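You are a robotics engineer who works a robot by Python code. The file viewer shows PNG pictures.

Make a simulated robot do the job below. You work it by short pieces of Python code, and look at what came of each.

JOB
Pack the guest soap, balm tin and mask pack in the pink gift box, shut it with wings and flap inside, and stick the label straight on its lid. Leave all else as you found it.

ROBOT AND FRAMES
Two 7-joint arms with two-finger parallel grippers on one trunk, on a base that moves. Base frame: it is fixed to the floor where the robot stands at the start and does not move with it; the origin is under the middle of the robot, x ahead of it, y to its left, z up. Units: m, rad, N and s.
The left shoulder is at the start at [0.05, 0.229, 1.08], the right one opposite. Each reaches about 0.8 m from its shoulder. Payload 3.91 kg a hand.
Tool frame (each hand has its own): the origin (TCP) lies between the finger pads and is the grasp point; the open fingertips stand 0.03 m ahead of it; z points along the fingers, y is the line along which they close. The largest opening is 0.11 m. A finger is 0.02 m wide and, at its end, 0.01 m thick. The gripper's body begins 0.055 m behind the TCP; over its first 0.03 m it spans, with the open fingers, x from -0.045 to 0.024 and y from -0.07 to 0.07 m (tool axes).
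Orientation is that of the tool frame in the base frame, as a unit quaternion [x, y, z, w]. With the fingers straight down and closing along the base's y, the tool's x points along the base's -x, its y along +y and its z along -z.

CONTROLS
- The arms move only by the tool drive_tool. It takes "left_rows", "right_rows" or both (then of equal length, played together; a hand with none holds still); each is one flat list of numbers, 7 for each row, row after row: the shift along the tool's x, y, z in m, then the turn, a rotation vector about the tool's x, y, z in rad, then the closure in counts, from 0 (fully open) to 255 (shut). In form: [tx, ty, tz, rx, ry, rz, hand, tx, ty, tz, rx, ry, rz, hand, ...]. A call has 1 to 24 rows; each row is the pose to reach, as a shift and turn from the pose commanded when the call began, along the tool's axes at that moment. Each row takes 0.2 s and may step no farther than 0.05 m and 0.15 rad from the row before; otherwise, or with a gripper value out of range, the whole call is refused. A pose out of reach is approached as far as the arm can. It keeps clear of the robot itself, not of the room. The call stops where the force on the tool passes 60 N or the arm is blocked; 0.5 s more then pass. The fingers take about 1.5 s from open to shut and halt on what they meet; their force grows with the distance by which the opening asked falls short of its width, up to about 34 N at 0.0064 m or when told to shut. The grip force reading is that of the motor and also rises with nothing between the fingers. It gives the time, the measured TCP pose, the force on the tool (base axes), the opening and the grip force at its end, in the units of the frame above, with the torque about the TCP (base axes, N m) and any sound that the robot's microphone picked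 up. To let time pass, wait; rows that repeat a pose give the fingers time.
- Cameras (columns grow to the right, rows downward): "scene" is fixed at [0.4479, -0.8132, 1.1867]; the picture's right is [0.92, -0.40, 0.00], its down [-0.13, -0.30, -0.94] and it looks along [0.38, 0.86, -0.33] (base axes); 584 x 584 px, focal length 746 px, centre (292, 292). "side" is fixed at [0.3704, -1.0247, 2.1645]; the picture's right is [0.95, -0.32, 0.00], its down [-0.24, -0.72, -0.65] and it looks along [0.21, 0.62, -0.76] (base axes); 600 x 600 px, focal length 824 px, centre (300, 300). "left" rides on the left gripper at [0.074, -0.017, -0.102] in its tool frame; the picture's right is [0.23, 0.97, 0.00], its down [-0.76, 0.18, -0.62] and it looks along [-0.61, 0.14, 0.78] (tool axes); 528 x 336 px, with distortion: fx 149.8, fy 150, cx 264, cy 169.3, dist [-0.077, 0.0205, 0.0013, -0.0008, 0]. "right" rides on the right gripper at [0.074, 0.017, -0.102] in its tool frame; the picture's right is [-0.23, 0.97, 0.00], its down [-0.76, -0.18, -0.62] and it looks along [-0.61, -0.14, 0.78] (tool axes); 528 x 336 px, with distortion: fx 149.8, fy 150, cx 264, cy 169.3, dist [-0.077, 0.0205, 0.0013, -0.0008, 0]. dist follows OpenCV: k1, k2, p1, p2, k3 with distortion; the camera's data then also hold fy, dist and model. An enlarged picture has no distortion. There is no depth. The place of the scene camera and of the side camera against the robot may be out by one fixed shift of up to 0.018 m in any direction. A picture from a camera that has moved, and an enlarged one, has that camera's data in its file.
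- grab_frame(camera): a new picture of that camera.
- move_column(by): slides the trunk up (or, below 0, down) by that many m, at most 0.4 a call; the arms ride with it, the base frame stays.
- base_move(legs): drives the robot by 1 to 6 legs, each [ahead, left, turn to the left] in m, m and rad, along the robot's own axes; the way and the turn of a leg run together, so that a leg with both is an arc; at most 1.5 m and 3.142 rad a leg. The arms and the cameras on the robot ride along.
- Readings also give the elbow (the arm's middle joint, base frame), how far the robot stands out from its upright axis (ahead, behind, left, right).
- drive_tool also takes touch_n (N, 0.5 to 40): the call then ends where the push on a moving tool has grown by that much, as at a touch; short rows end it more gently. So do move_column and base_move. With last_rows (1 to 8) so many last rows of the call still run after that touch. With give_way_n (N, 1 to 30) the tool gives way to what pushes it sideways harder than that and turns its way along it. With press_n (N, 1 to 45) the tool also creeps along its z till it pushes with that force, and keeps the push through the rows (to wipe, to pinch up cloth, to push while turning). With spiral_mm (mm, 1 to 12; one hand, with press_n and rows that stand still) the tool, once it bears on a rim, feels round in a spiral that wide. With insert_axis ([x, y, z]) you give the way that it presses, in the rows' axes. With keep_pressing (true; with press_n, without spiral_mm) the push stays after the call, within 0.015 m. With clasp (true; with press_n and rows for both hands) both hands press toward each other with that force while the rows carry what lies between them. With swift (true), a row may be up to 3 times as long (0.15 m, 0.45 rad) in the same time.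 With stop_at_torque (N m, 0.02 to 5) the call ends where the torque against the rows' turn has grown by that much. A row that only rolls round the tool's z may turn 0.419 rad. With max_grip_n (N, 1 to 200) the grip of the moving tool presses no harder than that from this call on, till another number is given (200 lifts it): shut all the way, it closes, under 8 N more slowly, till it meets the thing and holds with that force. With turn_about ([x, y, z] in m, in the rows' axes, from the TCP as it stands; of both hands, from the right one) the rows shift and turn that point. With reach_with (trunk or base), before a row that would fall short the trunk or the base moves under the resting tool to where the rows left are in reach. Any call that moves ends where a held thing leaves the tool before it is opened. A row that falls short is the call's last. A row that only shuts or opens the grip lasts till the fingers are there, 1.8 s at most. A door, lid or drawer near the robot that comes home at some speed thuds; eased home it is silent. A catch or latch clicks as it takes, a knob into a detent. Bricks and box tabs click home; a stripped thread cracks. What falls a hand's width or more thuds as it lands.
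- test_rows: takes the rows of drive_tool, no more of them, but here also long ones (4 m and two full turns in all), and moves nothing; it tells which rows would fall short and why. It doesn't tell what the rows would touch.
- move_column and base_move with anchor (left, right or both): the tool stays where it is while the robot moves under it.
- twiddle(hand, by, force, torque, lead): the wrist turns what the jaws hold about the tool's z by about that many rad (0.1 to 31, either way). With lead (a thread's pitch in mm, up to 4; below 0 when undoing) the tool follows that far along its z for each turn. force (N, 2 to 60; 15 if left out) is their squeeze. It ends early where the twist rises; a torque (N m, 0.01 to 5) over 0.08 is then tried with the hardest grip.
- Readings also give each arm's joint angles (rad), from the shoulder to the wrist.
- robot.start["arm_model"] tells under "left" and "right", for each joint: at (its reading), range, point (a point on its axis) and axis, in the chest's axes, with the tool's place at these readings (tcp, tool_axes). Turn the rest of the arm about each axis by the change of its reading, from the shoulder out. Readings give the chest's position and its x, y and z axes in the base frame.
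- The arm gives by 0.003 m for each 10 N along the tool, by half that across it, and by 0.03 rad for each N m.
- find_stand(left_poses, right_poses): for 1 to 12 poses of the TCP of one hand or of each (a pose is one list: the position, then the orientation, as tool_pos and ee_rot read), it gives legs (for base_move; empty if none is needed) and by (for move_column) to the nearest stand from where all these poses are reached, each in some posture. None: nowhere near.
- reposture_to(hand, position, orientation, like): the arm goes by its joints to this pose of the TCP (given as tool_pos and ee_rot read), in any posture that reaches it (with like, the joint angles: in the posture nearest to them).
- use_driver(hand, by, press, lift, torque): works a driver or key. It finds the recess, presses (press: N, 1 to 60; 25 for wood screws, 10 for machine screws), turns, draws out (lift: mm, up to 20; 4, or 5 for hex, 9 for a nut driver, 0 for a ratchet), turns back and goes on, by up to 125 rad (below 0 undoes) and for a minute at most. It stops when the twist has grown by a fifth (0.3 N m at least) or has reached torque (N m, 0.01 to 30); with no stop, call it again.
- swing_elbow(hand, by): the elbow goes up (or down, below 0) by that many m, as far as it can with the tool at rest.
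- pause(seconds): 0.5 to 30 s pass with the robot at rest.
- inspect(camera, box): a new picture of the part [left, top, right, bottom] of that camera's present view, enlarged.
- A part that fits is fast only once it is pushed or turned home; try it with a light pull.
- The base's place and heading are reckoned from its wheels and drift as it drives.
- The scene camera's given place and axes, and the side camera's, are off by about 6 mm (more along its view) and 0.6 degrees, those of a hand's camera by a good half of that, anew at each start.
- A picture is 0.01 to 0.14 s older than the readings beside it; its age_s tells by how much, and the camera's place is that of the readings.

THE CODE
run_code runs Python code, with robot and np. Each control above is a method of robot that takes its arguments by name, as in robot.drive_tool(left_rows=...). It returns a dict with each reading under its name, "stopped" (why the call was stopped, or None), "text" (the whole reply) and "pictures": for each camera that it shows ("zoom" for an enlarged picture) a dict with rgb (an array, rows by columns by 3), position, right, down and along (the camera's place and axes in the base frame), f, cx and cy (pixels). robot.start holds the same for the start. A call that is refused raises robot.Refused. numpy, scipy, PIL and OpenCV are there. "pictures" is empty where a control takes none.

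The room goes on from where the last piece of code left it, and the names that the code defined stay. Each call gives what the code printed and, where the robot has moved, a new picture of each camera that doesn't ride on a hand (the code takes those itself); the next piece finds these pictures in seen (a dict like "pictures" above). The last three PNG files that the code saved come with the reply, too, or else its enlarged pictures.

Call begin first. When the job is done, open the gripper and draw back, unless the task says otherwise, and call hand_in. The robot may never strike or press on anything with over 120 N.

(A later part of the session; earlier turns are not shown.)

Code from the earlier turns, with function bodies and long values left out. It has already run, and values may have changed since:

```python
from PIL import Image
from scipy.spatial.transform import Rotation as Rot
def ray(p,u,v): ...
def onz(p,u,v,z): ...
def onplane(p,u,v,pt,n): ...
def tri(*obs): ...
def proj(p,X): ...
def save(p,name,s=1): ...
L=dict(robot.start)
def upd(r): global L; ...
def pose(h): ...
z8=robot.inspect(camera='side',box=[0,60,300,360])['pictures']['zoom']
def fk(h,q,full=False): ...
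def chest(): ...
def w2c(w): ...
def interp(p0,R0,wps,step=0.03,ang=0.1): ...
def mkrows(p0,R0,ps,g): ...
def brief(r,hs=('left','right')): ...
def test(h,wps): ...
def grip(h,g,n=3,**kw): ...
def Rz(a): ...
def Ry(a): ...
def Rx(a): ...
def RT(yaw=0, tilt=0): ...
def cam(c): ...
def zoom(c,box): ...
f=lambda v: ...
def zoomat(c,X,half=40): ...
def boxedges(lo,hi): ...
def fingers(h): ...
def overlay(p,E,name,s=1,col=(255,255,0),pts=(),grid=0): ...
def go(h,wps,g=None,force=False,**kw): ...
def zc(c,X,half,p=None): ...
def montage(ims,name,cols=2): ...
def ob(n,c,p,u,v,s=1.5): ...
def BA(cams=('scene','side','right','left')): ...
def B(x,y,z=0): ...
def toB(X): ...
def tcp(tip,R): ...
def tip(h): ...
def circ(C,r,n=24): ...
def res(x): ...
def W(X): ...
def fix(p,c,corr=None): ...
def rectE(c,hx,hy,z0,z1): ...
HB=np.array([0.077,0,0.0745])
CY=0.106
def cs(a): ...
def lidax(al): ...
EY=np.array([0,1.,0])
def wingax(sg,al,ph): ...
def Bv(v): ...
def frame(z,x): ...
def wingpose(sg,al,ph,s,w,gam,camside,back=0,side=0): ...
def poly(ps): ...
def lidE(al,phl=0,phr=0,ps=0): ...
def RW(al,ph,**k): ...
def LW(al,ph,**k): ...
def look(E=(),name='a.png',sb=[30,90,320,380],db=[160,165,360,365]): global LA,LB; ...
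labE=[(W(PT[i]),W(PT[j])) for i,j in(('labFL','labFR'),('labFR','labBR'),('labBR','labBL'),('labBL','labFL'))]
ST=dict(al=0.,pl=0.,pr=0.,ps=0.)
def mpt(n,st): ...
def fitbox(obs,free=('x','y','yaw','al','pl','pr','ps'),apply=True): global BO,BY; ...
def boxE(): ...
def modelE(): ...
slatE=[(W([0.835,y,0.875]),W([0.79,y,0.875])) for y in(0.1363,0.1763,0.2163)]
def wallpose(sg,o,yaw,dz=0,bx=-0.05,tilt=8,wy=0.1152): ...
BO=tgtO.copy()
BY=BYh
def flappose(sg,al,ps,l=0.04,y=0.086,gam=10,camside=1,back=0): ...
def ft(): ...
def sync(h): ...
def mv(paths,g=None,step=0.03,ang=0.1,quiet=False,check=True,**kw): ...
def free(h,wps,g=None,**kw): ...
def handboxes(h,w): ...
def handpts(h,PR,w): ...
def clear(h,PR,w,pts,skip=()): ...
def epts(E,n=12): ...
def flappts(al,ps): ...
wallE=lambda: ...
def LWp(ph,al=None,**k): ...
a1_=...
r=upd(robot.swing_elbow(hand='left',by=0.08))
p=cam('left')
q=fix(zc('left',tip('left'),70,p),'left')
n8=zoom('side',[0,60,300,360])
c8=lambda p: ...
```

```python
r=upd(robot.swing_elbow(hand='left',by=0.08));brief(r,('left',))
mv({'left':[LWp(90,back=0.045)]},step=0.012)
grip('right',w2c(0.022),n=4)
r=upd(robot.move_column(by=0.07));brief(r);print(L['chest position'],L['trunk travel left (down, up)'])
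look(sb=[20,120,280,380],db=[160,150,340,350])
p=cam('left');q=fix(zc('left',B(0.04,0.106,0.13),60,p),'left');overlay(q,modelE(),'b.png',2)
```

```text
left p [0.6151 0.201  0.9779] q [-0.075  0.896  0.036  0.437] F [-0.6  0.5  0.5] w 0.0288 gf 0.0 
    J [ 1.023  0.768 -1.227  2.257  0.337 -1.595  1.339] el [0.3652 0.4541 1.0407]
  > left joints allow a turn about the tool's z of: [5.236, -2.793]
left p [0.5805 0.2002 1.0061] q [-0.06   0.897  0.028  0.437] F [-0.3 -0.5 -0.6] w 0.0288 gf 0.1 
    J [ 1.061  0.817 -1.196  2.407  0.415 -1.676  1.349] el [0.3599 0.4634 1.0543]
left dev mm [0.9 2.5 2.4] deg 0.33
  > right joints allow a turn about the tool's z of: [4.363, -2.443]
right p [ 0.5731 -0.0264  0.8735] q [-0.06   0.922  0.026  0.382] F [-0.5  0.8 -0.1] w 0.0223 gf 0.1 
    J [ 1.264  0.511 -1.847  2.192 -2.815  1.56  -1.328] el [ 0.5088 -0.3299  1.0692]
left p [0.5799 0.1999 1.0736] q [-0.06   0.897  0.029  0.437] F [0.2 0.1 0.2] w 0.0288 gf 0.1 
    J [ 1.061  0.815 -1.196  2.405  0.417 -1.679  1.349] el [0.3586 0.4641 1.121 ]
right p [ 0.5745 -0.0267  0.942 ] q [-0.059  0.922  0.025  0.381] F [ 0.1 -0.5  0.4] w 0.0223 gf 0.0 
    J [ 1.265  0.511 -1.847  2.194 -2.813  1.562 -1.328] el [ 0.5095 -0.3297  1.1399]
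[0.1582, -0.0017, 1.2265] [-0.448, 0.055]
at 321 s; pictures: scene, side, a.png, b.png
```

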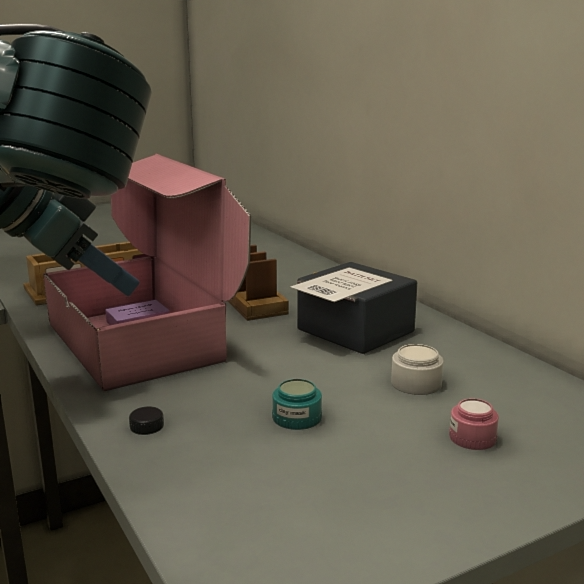

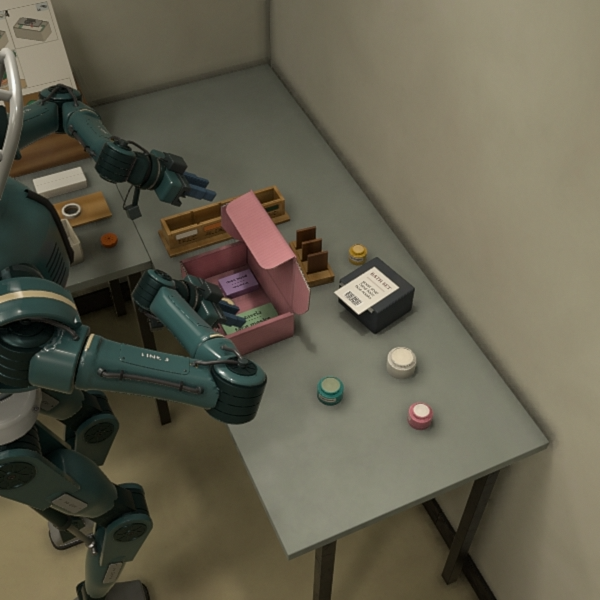

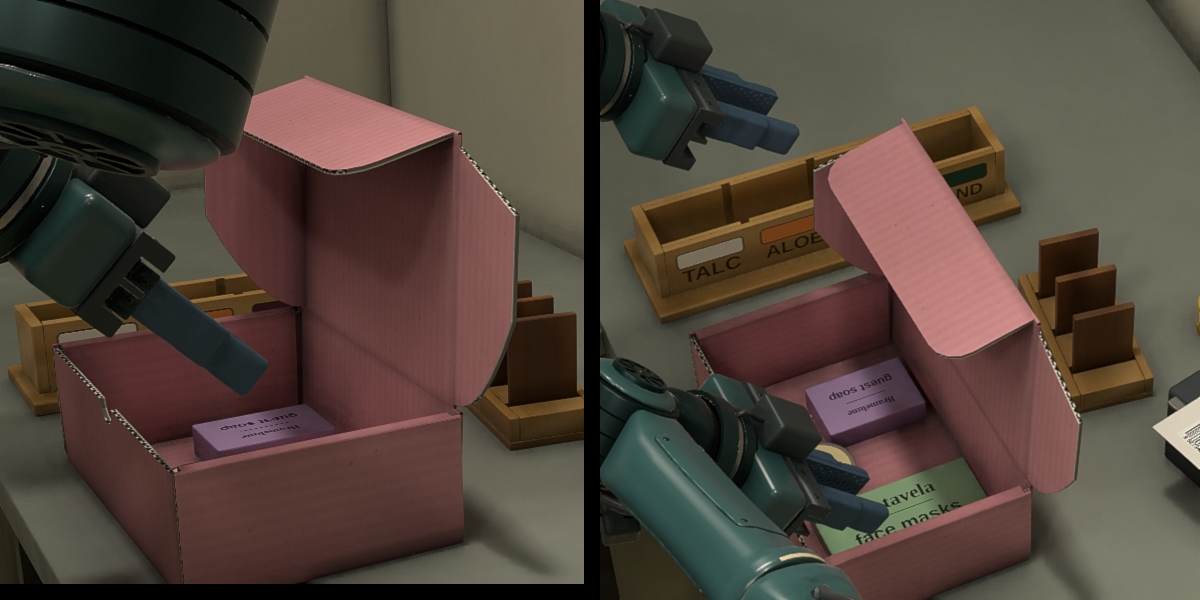

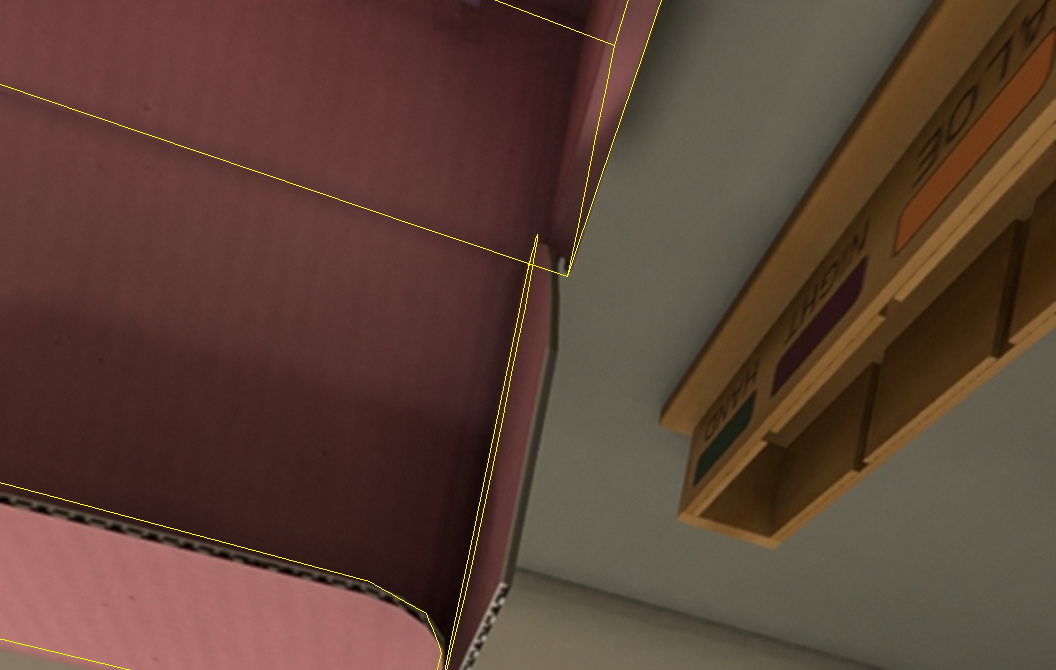

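```python
fitbox([(LA,dict(NFt=(174,471),NBt=(462,414),NBb=(463,541),FFt=(55,347),FFb=(68,457),lidN=(458,132),lidF=(305,77),wtN=(515,213),wbN=(514,318),wbF=(206,214))),
 (LB,dict(NBt=(431,488),NBb=(431,556),FFt=(91,336),lidN=(437,323),lidF=(303,121),wtN=(479,421),wtF=(214,169),wbF=(215,224),flapN=(338,350),flapF=(229,178)))])
cp,cR=chest()
def fkw(h,q):
    cp,cR=chest();P,Rm,pts,axs=fk(h,q,True);return cp+cR@P,Rot.from_matrix(cR@Rm),cp+pts@cR.T
for qq in([1.4,1.25,-1.45,1.7,-1.7,0.45,-1.5],[1.3,1.3,-1.35,1.6,-1.7,0.45,-1.5]):
    P,R,pts=fkw('right',qq);print(P,R.as_matrix()[:,2],pts[3],pts[5])
```

```text
{'x': 616.7, 'y': 96.5, 'yaw': 8.4, 'al': -4.8, 'pl': 86.7, 'pr': -0.1, 'ps': 108.0} rms 2.12 max 5.2
[ 0.7894 -0.2728  1.1094] [ 0.768   0.441  -0.4645] [ 0.3783 -0.4978  1.209 ] [ 0.6434 -0.3566  1.1976]
[ 0.8028 -0.345   1.1015] [ 0.8224  0.3226 -0.4687] [ 0.3628 -0.505   1.2034] [ 0.6465 -0.4063  1.1905]
at 321 s; pictures: none, as the robot has not moved
```

```python
free('right',[(np.array([0.58,-0.10,1.01]),RT(BY,35)),(np.array([0.66,-0.30,1.08]),RT(0,35))],step=0.025)
qq=[1.3,1.3,-1.35,1.6,-1.7,0.45,-1.5];P,R,pts=fkw('right',qq)
r=upd(robot.reposture_to(hand='right',position=list(map(float,P)),orientation=list(map(float,R.as_quat())),like=qq));brief(r,('right',))
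q2=[1.3,1.3,-1.35,1.6,-1.7+np.pi,-0.45,-1.5+np.pi]
r=upd(robot.reposture_to(hand='right',position=list(map(float,P)),orientation=list(map(float,R.as_quat())),like=q2));brief(r,('right',))
```

```text
> right joints allow a turn about the tool's z of: [5.236, -0.698]
right p [ 0.6598 -0.3001  1.0805] q [-0.003  0.954  0.001  0.299] F [ 0.1 -0.6 -0.4] w 0.0223 gf 0.0 
    J [ 1.587  1.386 -1.555  2.14  -2.03   1.211 -2.201] el [ 0.3409 -0.513   1.2284]
right dev mm [-0.2 -0.1  0.5] deg 0.41
right p [ 0.8026 -0.345   1.1021] q [0.485 0.705 0.428 0.29 ] F [ 0.9  0.8 -0.2] w 0.0223 gf 0.0 
    J [ 1.33   1.3   -1.384  1.6   -1.7    0.44  -1.494] el [ 0.363  -0.5038  1.2039]
right p [ 0.8026 -0.3444  1.0996] q [0.485 0.706 0.428 0.289] F [ 0.4 -0.4  1. ] w 0.0223 gf 0.2 
    J [ 1.244  1.293 -1.288  1.597  1.428 -0.459  1.641] el [ 0.3636 -0.5063  1.1978]
at 331 s; pictures: scene, side
```

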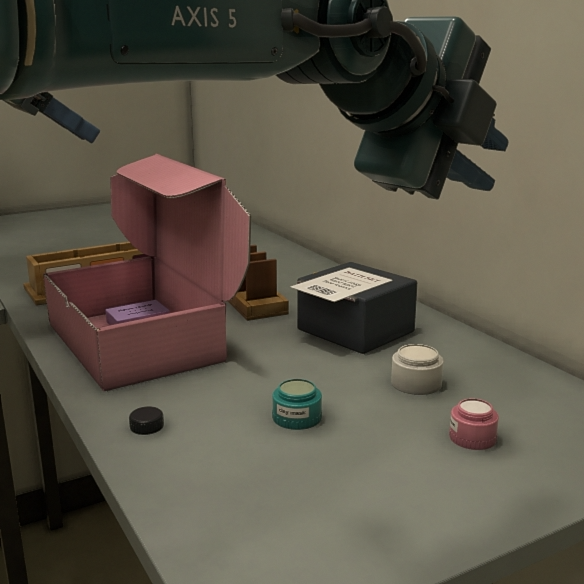

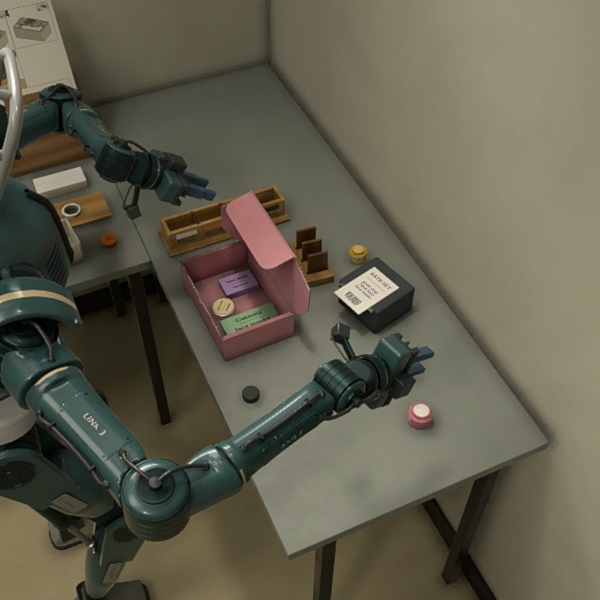

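```python
_upd=upd
def upd(r):
    _upd(r)
    for ln in r['text'].split('\n'):
        if any(k in ln.lower() for k in('leant','sound','heard','thud','click','bump','crack','slid','left the')): print('!!',ln)
    return r
free('left',[wallpose(1,BO+Bv([-0.01,0,0]),BY,dz=0.10,bx=-0.04,tilt=45,wy=0.114),wallpose(1,BO,BY,dz=0.04,bx=-0.04,tilt=45,wy=0.114)],g=w2c(0.03),step=0.02)
def RWp(ph,al=None,**k): return wingpose(-1,ST['al'] if al is None else al,ph,0.082,0.047,55,1,**k)
P1,R1=RWp(0,back=0.06)
wp=[(np.array([0.74,-0.28,1.07]),RT(10,10)),(np.array([0.73,-0.20,1.05]),RT(60,25)),(P1,R1)]
print(test('right',wp+[RWp(ph) for ph in range(0,121,15)]))
free('right',wp,g=w2c(0.03),step=0.025,ang=0.13)
free('right',[RWp(0,back=0.04)],step=0.01)
p=cam('left');q=fix(zc('left',tip('left'),70,p),'left');i1=overlay(q,modelE()+fingers('left'),None)
p=cam('right');q=fix(zc('right',tip('right'),70,p),'right');i2=overlay(q,modelE()+fingers('right'),None)
montage([i1,i2],'b.png')
```

```text
> left joints allow a turn about the tool's z of: [5.411, -2.618]
left p [0.5391 0.1994 0.9134] q [-0.065  0.922  0.025  0.382] F [0.3 0.3 0.2] w 0.0304 gf 0.0 
    J [ 0.757  0.846 -1.436  2.279  0.073 -1.456  1.497] el [0.3095 0.4646 1.068 ]
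left dev mm [-0.5 -0.9 -0.8] deg 0.48
every row is in reach
  > right joints allow a turn about the tool's z of: [4.538, -1.571]
right p [ 0.7372 -0.1145  1.0082] q [ 0.658 -0.592 -0.377 -0.273] F [-0.2  0.7 -0.5] w 0.0299 gf 0.1 
    J [ 1.131  0.642 -1.098  1.019  2.135 -1.395 -1.37 ] el [ 0.4879 -0.3684  1.1292]
right dev mm [0.3 0.3 1.5] deg 0.46
  > right joints allow a turn about the tool's z of: [4.538, -1.571]
right p [ 0.7348 -0.099   0.9962] q [ 0.659 -0.596 -0.37  -0.271] F [0.  0.  0.5] w 0.0299 gf 0.1 
    J [ 1.112  0.623 -1.107  1.04   2.108 -1.354 -1.356] el [ 0.4894 -0.3641  1.1249]
right dev mm [ 1.1 -0.4  1. ] deg 0.56
at 341 s; pictures: scene, side, b.png
```

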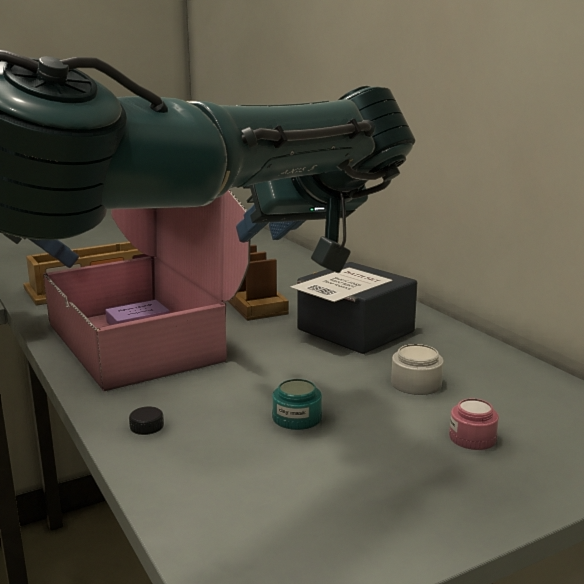

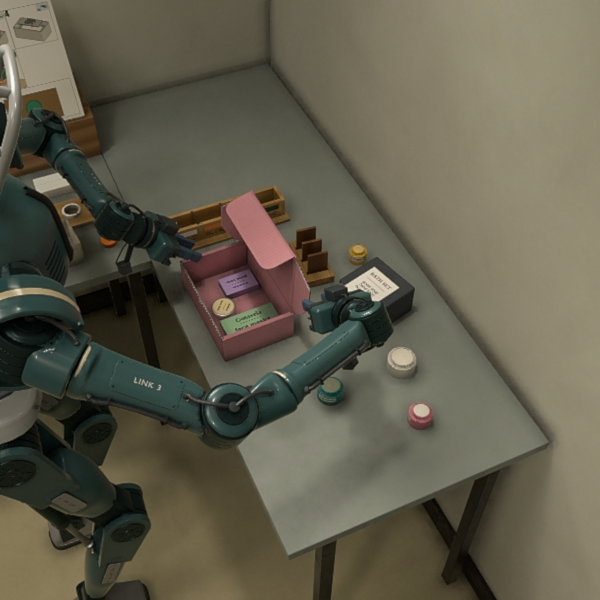

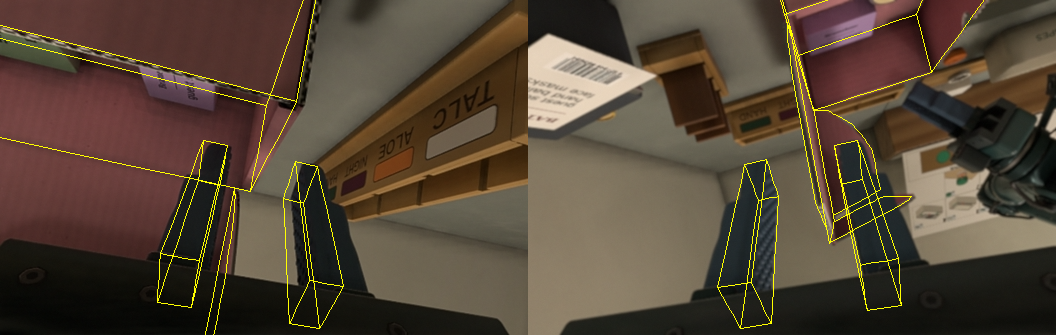

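```python
free('left',[wallpose(1,BO,BY,dz=0,bx=-0.04,tilt=45,wy=0.115)],step=0.01,quiet=True)
grip('left',w2c(0.016),n=4);grip('left',255,n=3,max_grip_n=15)
free('right',[RWp(0)],step=0.01,quiet=True)
grip('right',w2c(0.008),n=4);grip('right',w2c(0.0005),n=4,max_grip_n=14)
print(ft())
for a0,a1_ in((0,30),(30,60),(60,90),(90,110),(110,122)):
    mv({'right':[RWp(ph) for ph in np.linspace(a0,a1_,7)[1:]]},ang=0.09,quiet=True);print(a1_,ft(),L['right_elbow'])
    if np.linalg.norm(L['right_ft_force'])>12 or L['right_elbow'][2]<0.95: break
ST['pr']=a1_
look(modelE(),sb=[20,120,280,380],db=[160,150,340,350])
p=cam('right');overlay(fix(p,'right'),modelE(),'b.png',2)
```

```text
> left joints allow a turn about the tool's z of: [5.411, -2.618]
left p [0.539  0.2014 0.8757] q [-0.069  0.921  0.028  0.383] F [ 0.7  0.5 -0.2] w 0.0156 gf 0.1 
    J [ 0.681  0.824 -1.47   2.173 -0.033 -1.375  1.539] el [0.3018 0.4605 1.0585]
  > left joints allow a turn about the tool's z of: [5.411, -2.618]
left p [0.539  0.2018 0.8758] q [-0.067  0.921  0.026  0.382] F [ 0.8 -0.5  0.1] w 0.009 gf 18.3 
    J [ 0.681  0.827 -1.47   2.173 -0.033 -1.367  1.538] el [0.3022 0.4614 1.0599]
  > right joints allow a turn about the tool's z of: [4.538, -1.571]
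right p [ 0.7264 -0.0659  0.9723] q [ 0.656 -0.596 -0.371 -0.276] F [ 0.  -0.4 -0.8] w 0.0102 gf 0.1 
    J [ 1.077  0.583 -1.143  1.068  2.105 -1.258 -1.346] el [ 0.488  -0.3527  1.1139]
  > right joints allow a turn about the tool's z of: [4.538, -1.571]
right p [ 0.727  -0.0662  0.9726] q [ 0.657 -0.595 -0.371 -0.277] F [ 1.9 -0.3 -0.2] w 0.0025 gf 14.7 
    J [ 1.079  0.581 -1.143  1.066  2.103 -1.26  -1.349] el [ 0.488  -0.3527  1.1139]
left F[-2.4  0.9  0.7] M[-0.02 -0.03 -0.24] w0.0090 right F[ 1.  -0.1 -0.6] M[-0.24 -0.18 -0.02] w0.0027
30 left F[-2.   2.4  0.1] M[-0.06  0.01 -0.31] w0.0091 right F[ 1.2 -1.3  0.2] M[ 0.04 -0.17 -0.04] w0.0027 [0.4417, -0.4283, 1.1291]
60 left F[-1.7  0.9  0.2] M[-0.01  0.02 -0.29] w0.0091 right F[ 1.5 -2.4 -0.6] M[-0.09 -0.22 -0.08] w0.0027 [0.4343, -0.4138, 1.0942]
90 left F[-1.   2.5 -0.8] M[-0.02  0.   -0.28] w0.0091 right F[ 2.3 -2.8 -0.8] M[-0.08 -0.21 -0.04] w0.0023 [0.4524, -0.3198, 1.0392]
110 left F[-1.8  2.1 -0.1] M[ 0.02  0.02 -0.18] w0.0091 right F[ 2.2 -2.4 -0.2] M[-0.11 -0.17 -0.01] w0.0023 [0.4642, -0.2372, 1.0261]
122 left F[-1.5  2.3  0.4] M[-0.06  0.03 -0.13] w0.0091 right F[ 1.4 -2.2 -1.1] M[-0.03 -0.14 -0.01] w0.0023 [0.4669, -0.1928, 1.0303]
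at 364 s; pictures: scene, side, a.png, b.png
```

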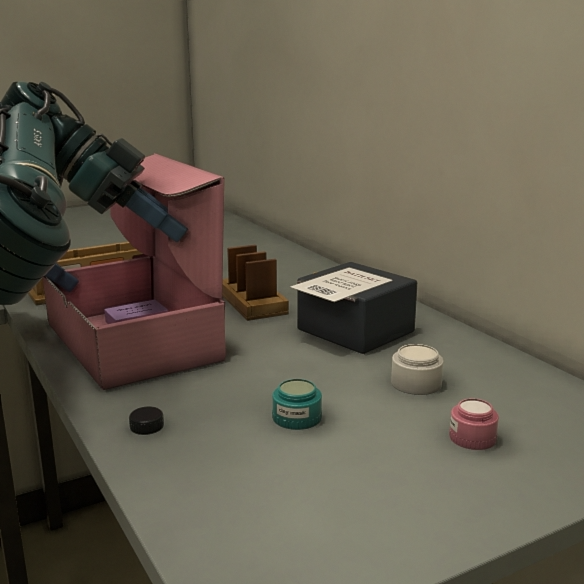

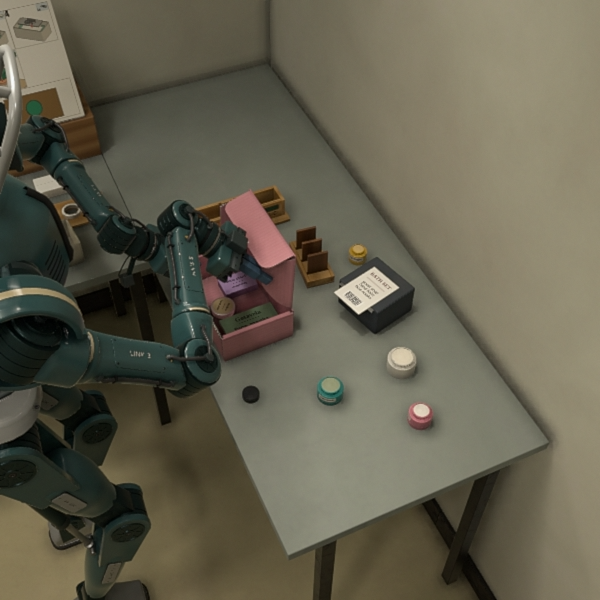

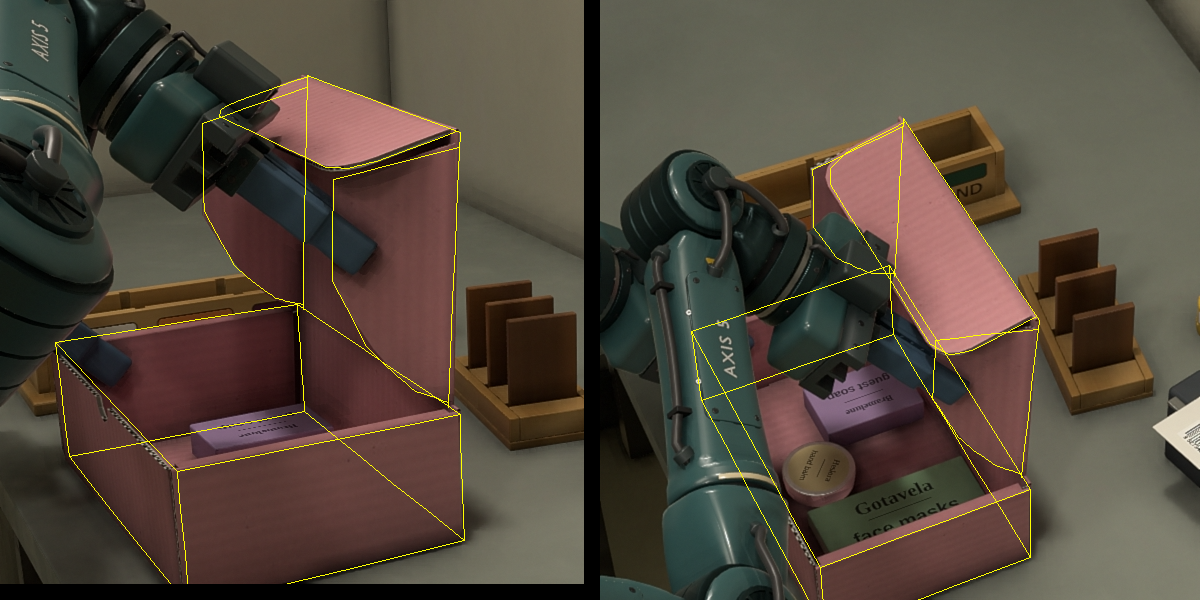

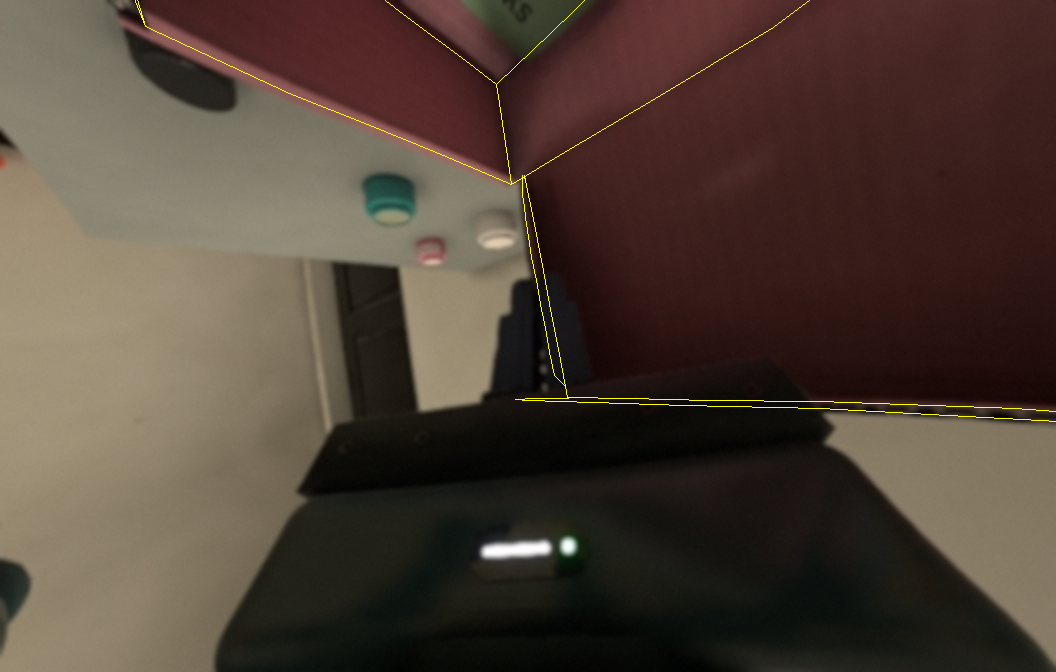

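```python
mv({'right':[RWp(ph) for ph in (116,110,104)]},ang=0.09,quiet=True)
grip('right',w2c(0.012),n=4)
mv({'right':[RWp(ph) for ph in (98,92,87)]},ang=0.09,quiet=True)
grip('right',w2c(0.028),n=4)
mv({'right':[RWp(87,back=0.045)]},step=0.012)
grip('left',w2c(0.024),n=4)
free('left',[wallpose(1,BO,BY,dz=0.04,bx=-0.045,tilt=45,wy=0.115)],step=0.012)
ST['pr']=87
def push(sg,ph,al=None,eo=0.050,s=0.066,gam=15,back=0):
    al=ST['al'] if al is None else al
    es,ew=lidax(al);_,e=wingax(sg,al,ph);c,sn=cs(ph);n=sg*EY*sn-ew*c
    cg,sgm=cs(gam);z=-(sg*EY*cg+np.array([0,0,1.])*sgm)
    t=HB+sg*CY*EY+s*es+eo*e+0.0015*n+0.008*ew+sg*EY*0.002-z*back
    R=frame(Bv(z),[0,0,1]);return tcp(B(*t),R),R
for h,sg in(('left',1),('right',-1)):
    P1,R1=push(sg,85,back=0.04)
    wp=[(B(-0.02,sg*0.2,0.2),RT(BY-sg*60,45)),(P1+[0,0,0.02],R1),(P1,R1)]
    print(h,test(h,wp+[push(sg,135)]))
    wp=[(B(-0.02,sg*0.2,0.2),RT(BY+sg*30,45)),(B(0,sg*0.2,0.2),Rot.from_rotvec(Bv([1,0,0])*np.radians(-sg*40))*RT(BY+sg*90,0)),(P1+[0,0,0.02],R1),(P1,R1)]
    print(h,test(h,wp+[push(sg,135)]))
look(modelE(),sb=[20,120,280,380],db=[160,150,340,350])
```

```text
> right joints allow a turn about the tool's z of: [2.094, -5.585]
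right p [0.6454 0.0104 0.9774] q [ 0.045  0.904 -0.029  0.424] F [ 0.5 -0.2  0.3] w 0.0124 gf 0.2 
    J [ 0.815  0.262 -1.232  1.881 -0.019 -1.784  1.365] el [ 0.4657 -0.2614  1.0275]
  > right joints allow a turn about the tool's z of: [2.443, -5.411]
right p [ 0.6465 -0.0099  0.9776] q [-0.087  0.901  0.045  0.423] F [ 0.2 -0.3 -0.3] w 0.0284 gf 0.0 
    J [ 0.798  0.485 -1.204  2.035  0.119 -1.487  1.192] el [ 0.4511 -0.3304  1.0403]
  > right joints allow a turn about the tool's z of: [2.443, -5.585]
right p [ 0.6122 -0.0165  1.0064] q [-0.087  0.901  0.045  0.422] F [0.1 0.  0.3] w 0.0284 gf 0.0 
    J [ 0.806  0.503 -1.199  2.192  0.134 -1.627  1.211] el [ 0.4535 -0.3341  1.0459]
right dev mm [-0.4  0.5 -0.7] deg 0.25
  > left joints allow a turn about the tool's z of: [5.411, -2.618]
left p [0.5395 0.2013 0.8755] q [-0.065  0.921  0.03   0.384] F [ 0.5  0.5 -0.4] w 0.0239 gf 0.0 
    J [ 0.679  0.824 -1.473  2.171 -0.042 -1.374  1.536] el [0.3033 0.4588 1.0575]
  > left joints allow a turn about the tool's z of: [5.411, -2.618]
left p [0.5328 0.2014 0.9148] q [-0.072  0.921  0.029  0.382] F [-0.4 -1.1  0. ] w 0.0239 gf 0.0 
    J [ 0.738  0.852 -1.447  2.286  0.044 -1.466  1.517] el [0.3051 0.4652 1.0733]
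left dev mm [-1.4  1.   0.6] deg 0.5
left every row is in reach
left every row is in reach
right every row is in reach
right every row is in reach
at 373 s; pictures: scene, side, a.png
```

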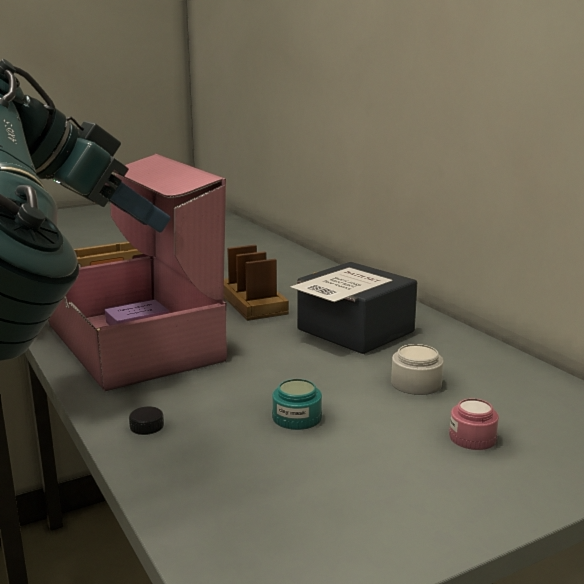

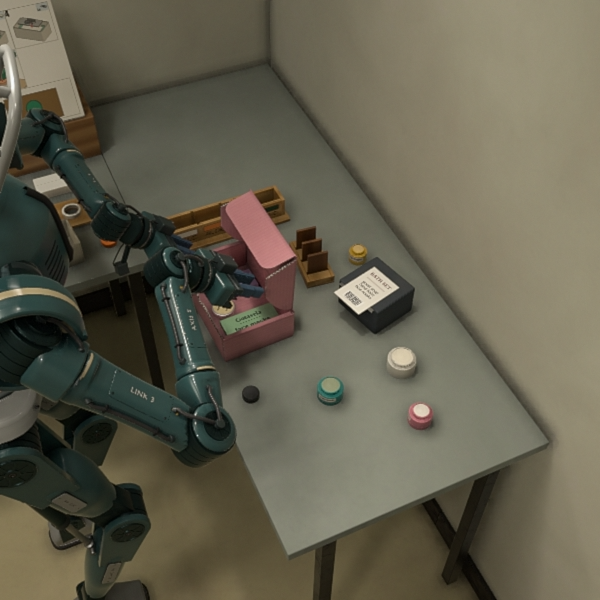

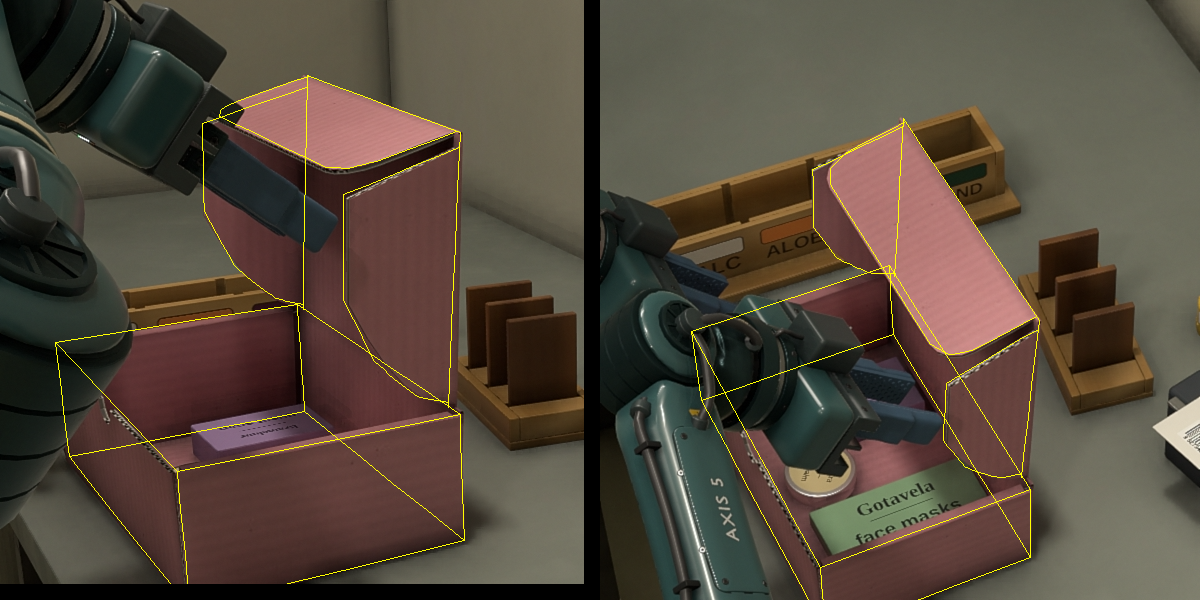

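```python
def push(sg,ph,al=None,eo=0.050,s=0.066,gam=20,back=0):
    al=ST['al'] if al is None else al
    es,ew=lidax(al);_,e=wingax(sg,al,ph);c,sn=cs(ph);n=sg*EY*sn-ew*c
    cg,sgm=cs(gam);z=-(sg*EY*cg+np.array([0,0,1.])*sgm)
    t=HB+sg*CY*EY+s*es+eo*e+0.0015*n+0.008*ew+sg*EY*0.003-z*back
    R=frame(Bv(z),Bv([-1,0,0]));return tcp(B(*t),R),R
def obst():
    E=modelE()+[(W(a_),W(b_)) for a_,b_ in [([0.512,0.364,0.86],[0.815,0.381,0.86]),([0.517,0.305,0.86],[0.82,0.322,0.86]),([0.517,0.305,0.86],[0.512,0.364,0.86])]]+slatE+labE
    E+=circ(W([0.735,-0.165,0.84]),0.026)+circ(W([0.895,-0.145,0.845]),0.034)
    return epts(E)
def pathclear(h,wps,w,skip=(),pts=None):
    pts=obst() if pts is None else pts
    ps=interp(*pose(h),wps,0.015,0.08);c=[clear(h,PR,w,pts,skip) for PR in ps]
    i=int(np.argmin([x[1] for x in c]));return c[i],i,len(ps)
WP={}
for h,sg in(('left',1),('right',-1)):
    P1,R1=push(sg,85,back=0.02)
    WP[h]=[(B(-0.05,sg*0.15,0.2),RT(BY,35)),(B(0.0,sg*0.185,0.2),Rot.from_rotvec(Bv([1,0,0])*np.radians(-sg*45))*RT(BY,10)),(P1,R1)]
    print(h,test(h,WP[h]+[push(sg,135)]),pathclear(h,WP[h],0.02))
sync('left');sync('right')
mv(WP,g={'left':255,'right':255},step=0.02,ang=0.1,max_grip_n=15)
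look(modelE()+fingers('left')+fingers('right'),sb=[20,120,280,380],db=[160,150,340,350])
p=cam('left');q=fix(zc('left',tip('left'),70,p),'left');i1=overlay(q,modelE()+fingers('left'),None)
p=cam('right');q=fix(zc('right',tip('right'),70,p),'right');i2=overlay(q,modelE()+fingers('right'),None)
montage([i1,i2],'b.png')
```

```text
left every row is in reach (('tip', 17), 24, 25)
right every row is in reach (('tip', 17), 21, 22)
  > left joints allow a turn about the tool's z of: [3.142, -3.316]
  > right joints allow a turn about the tool's z of: [2.967, -3.142]
left p [0.618  0.2602 0.9614] q [-0.062  0.816 -0.573  0.041] F [-1.1 -1.1 -0.1] w 0.0001 gf 26.7 
    J [ 0.695  0.888 -0.871  1.339  2.342 -1.203 -0.033] el [0.299  0.4738 1.0804]
right p [ 0.6651 -0.0605  0.9619] q [-0.058  0.816  0.574 -0.042] F [0.6 0.3 0.4] w 0.0 gf 27.4 
    J [ 0.578  0.508 -0.51   1.339  1.868 -1.351  0.194] el [ 0.4104 -0.3481  1.0107]
left dev mm [ 0.3 -0.1  0.2] deg 0.29
right dev mm [-0.1 -0.6  0.7] deg 0.35
at 377 s; pictures: scene, side, a.png, b.png
```

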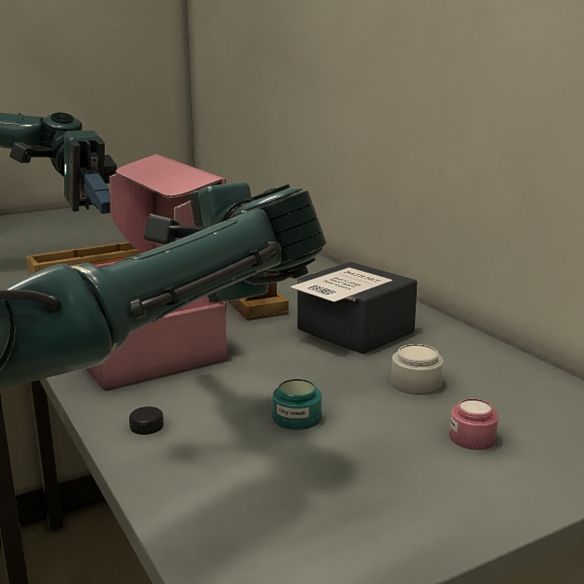

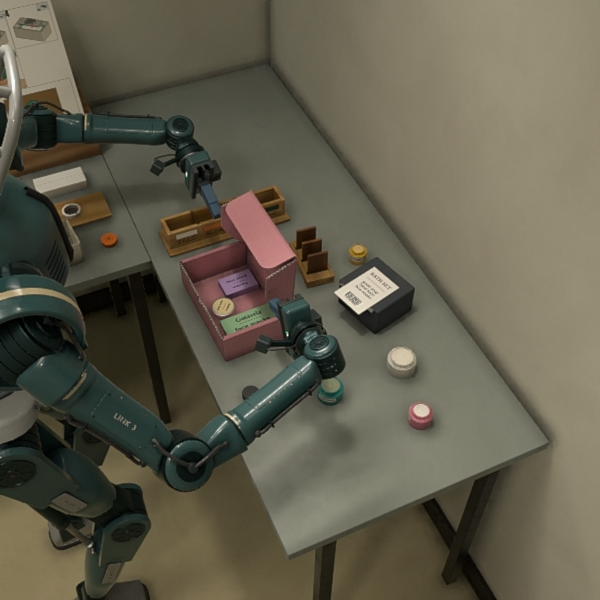

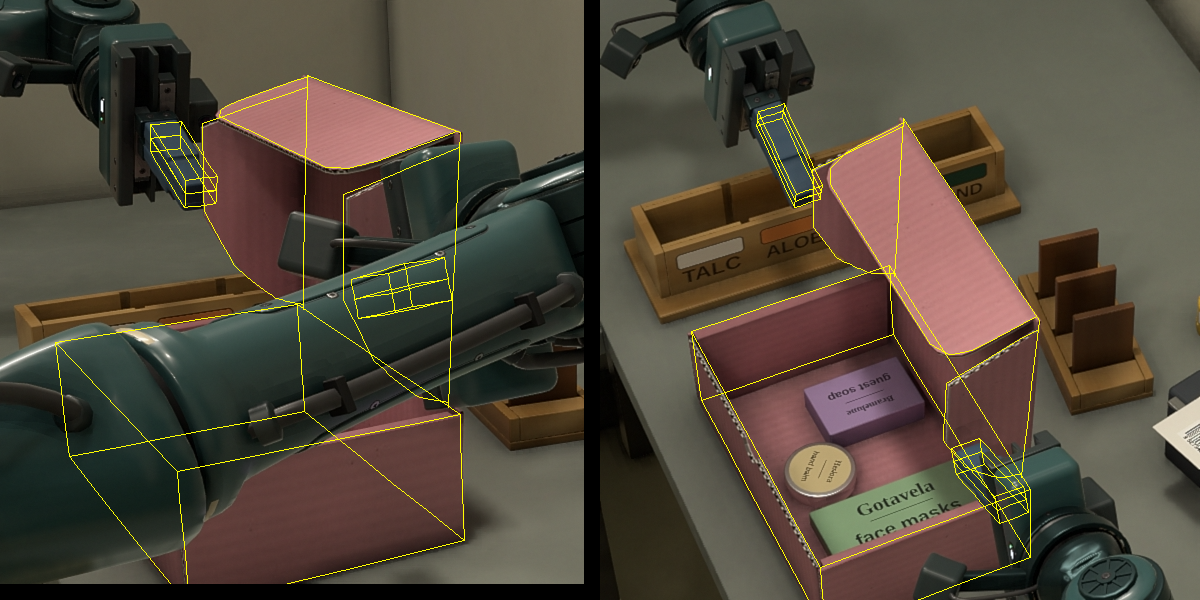

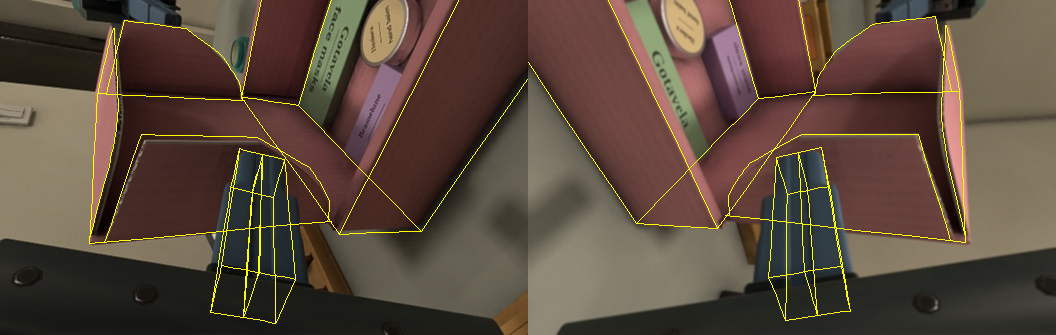

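```python
def both(f,*a,**k): return {'left':[f(1,x,**k) for x in a],'right':[f(-1,x,**k) for x in a]}
def hands(name='b.png',half=75,E=None):
    ims=[]
    for h in('left','right'):
        p=cam(h);q=fix(zc(h,tip(h),half,p),h);HP[h]=q;ims.append(overlay(q,modelE() if E is None else E,None,1.5))
    montage(ims,name)
HP={}
mv(both(push,85,eo=0.046,s=0.07),g={'left':252,'right':252},step=0.005,quiet=True);print(ft())
mv(both(push,92,100,108,115,eo=0.046,s=0.07),step=0.003,quiet=True);print(ft())
ST['pl']=ST['pr']=115
hands()
look(modelE(),sb=[20,120,280,380],db=[160,150,340,350])
```

```text
left F[0.3 0.1 0.4] M[-0.   -0.01  0.01] w0.0001 right F[0.4 0.4 0.8] M[ 0.   -0.04  0.  ] w0.0000
left F[0.4 1.1 0.1] M[-0.01  0.02  0.02] w0.0001 right F[-0.7 -1.   0.4] M[ 0.01  0.02 -0.02] w0.0000
at 383 s; pictures: scene, side, b.png, a.png
```

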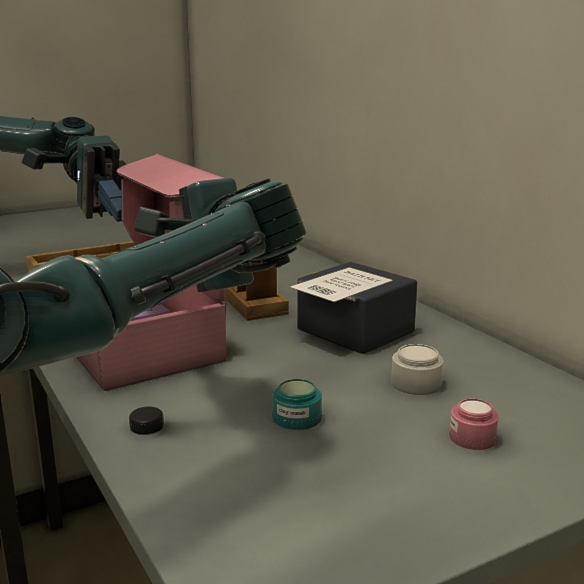

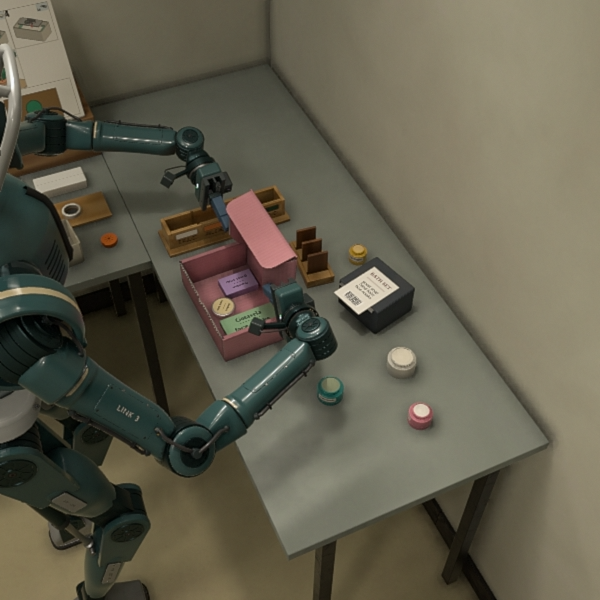

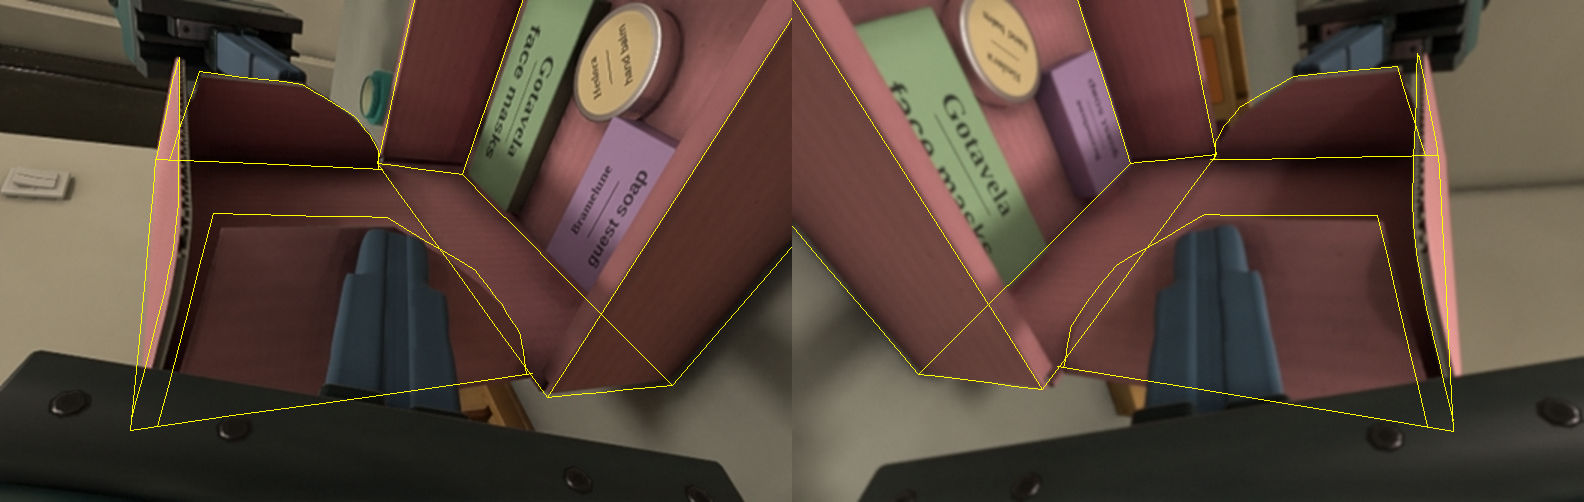

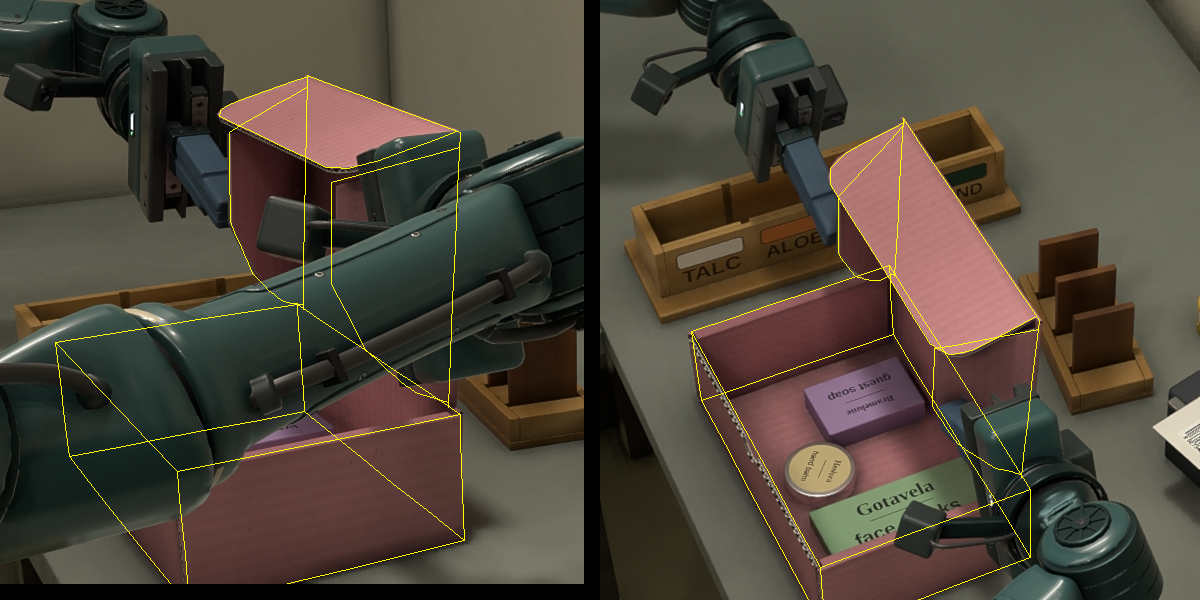

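```python
mv(both(push,122,129,135,eo=0.046,s=0.07),step=0.003,quiet=True);print(ft())
ST['pl']=ST['pr']=135
hands('c.png')
mv(both(push,125,115,105,95,85,eo=0.046,s=0.07),step=0.005,quiet=True)
mv(both(push,85,eo=0.046,s=0.07,back=0.02),step=0.01,quiet=True)
ST['pl']=ST['pr']=95
hands()
look(modelE(),sb=[60,120,280,340],db=[190,170,330,330])
```

```text
left F[-0.2  3.2  1.4] M[-0.04 -0.02  0.01] w0.0001 right F[ 0.6 -2.9 -0.7] M[-0.01  0.02 -0.03] w0.0000
at 389 s; pictures: scene, side, c.png, b.png, a.png
```

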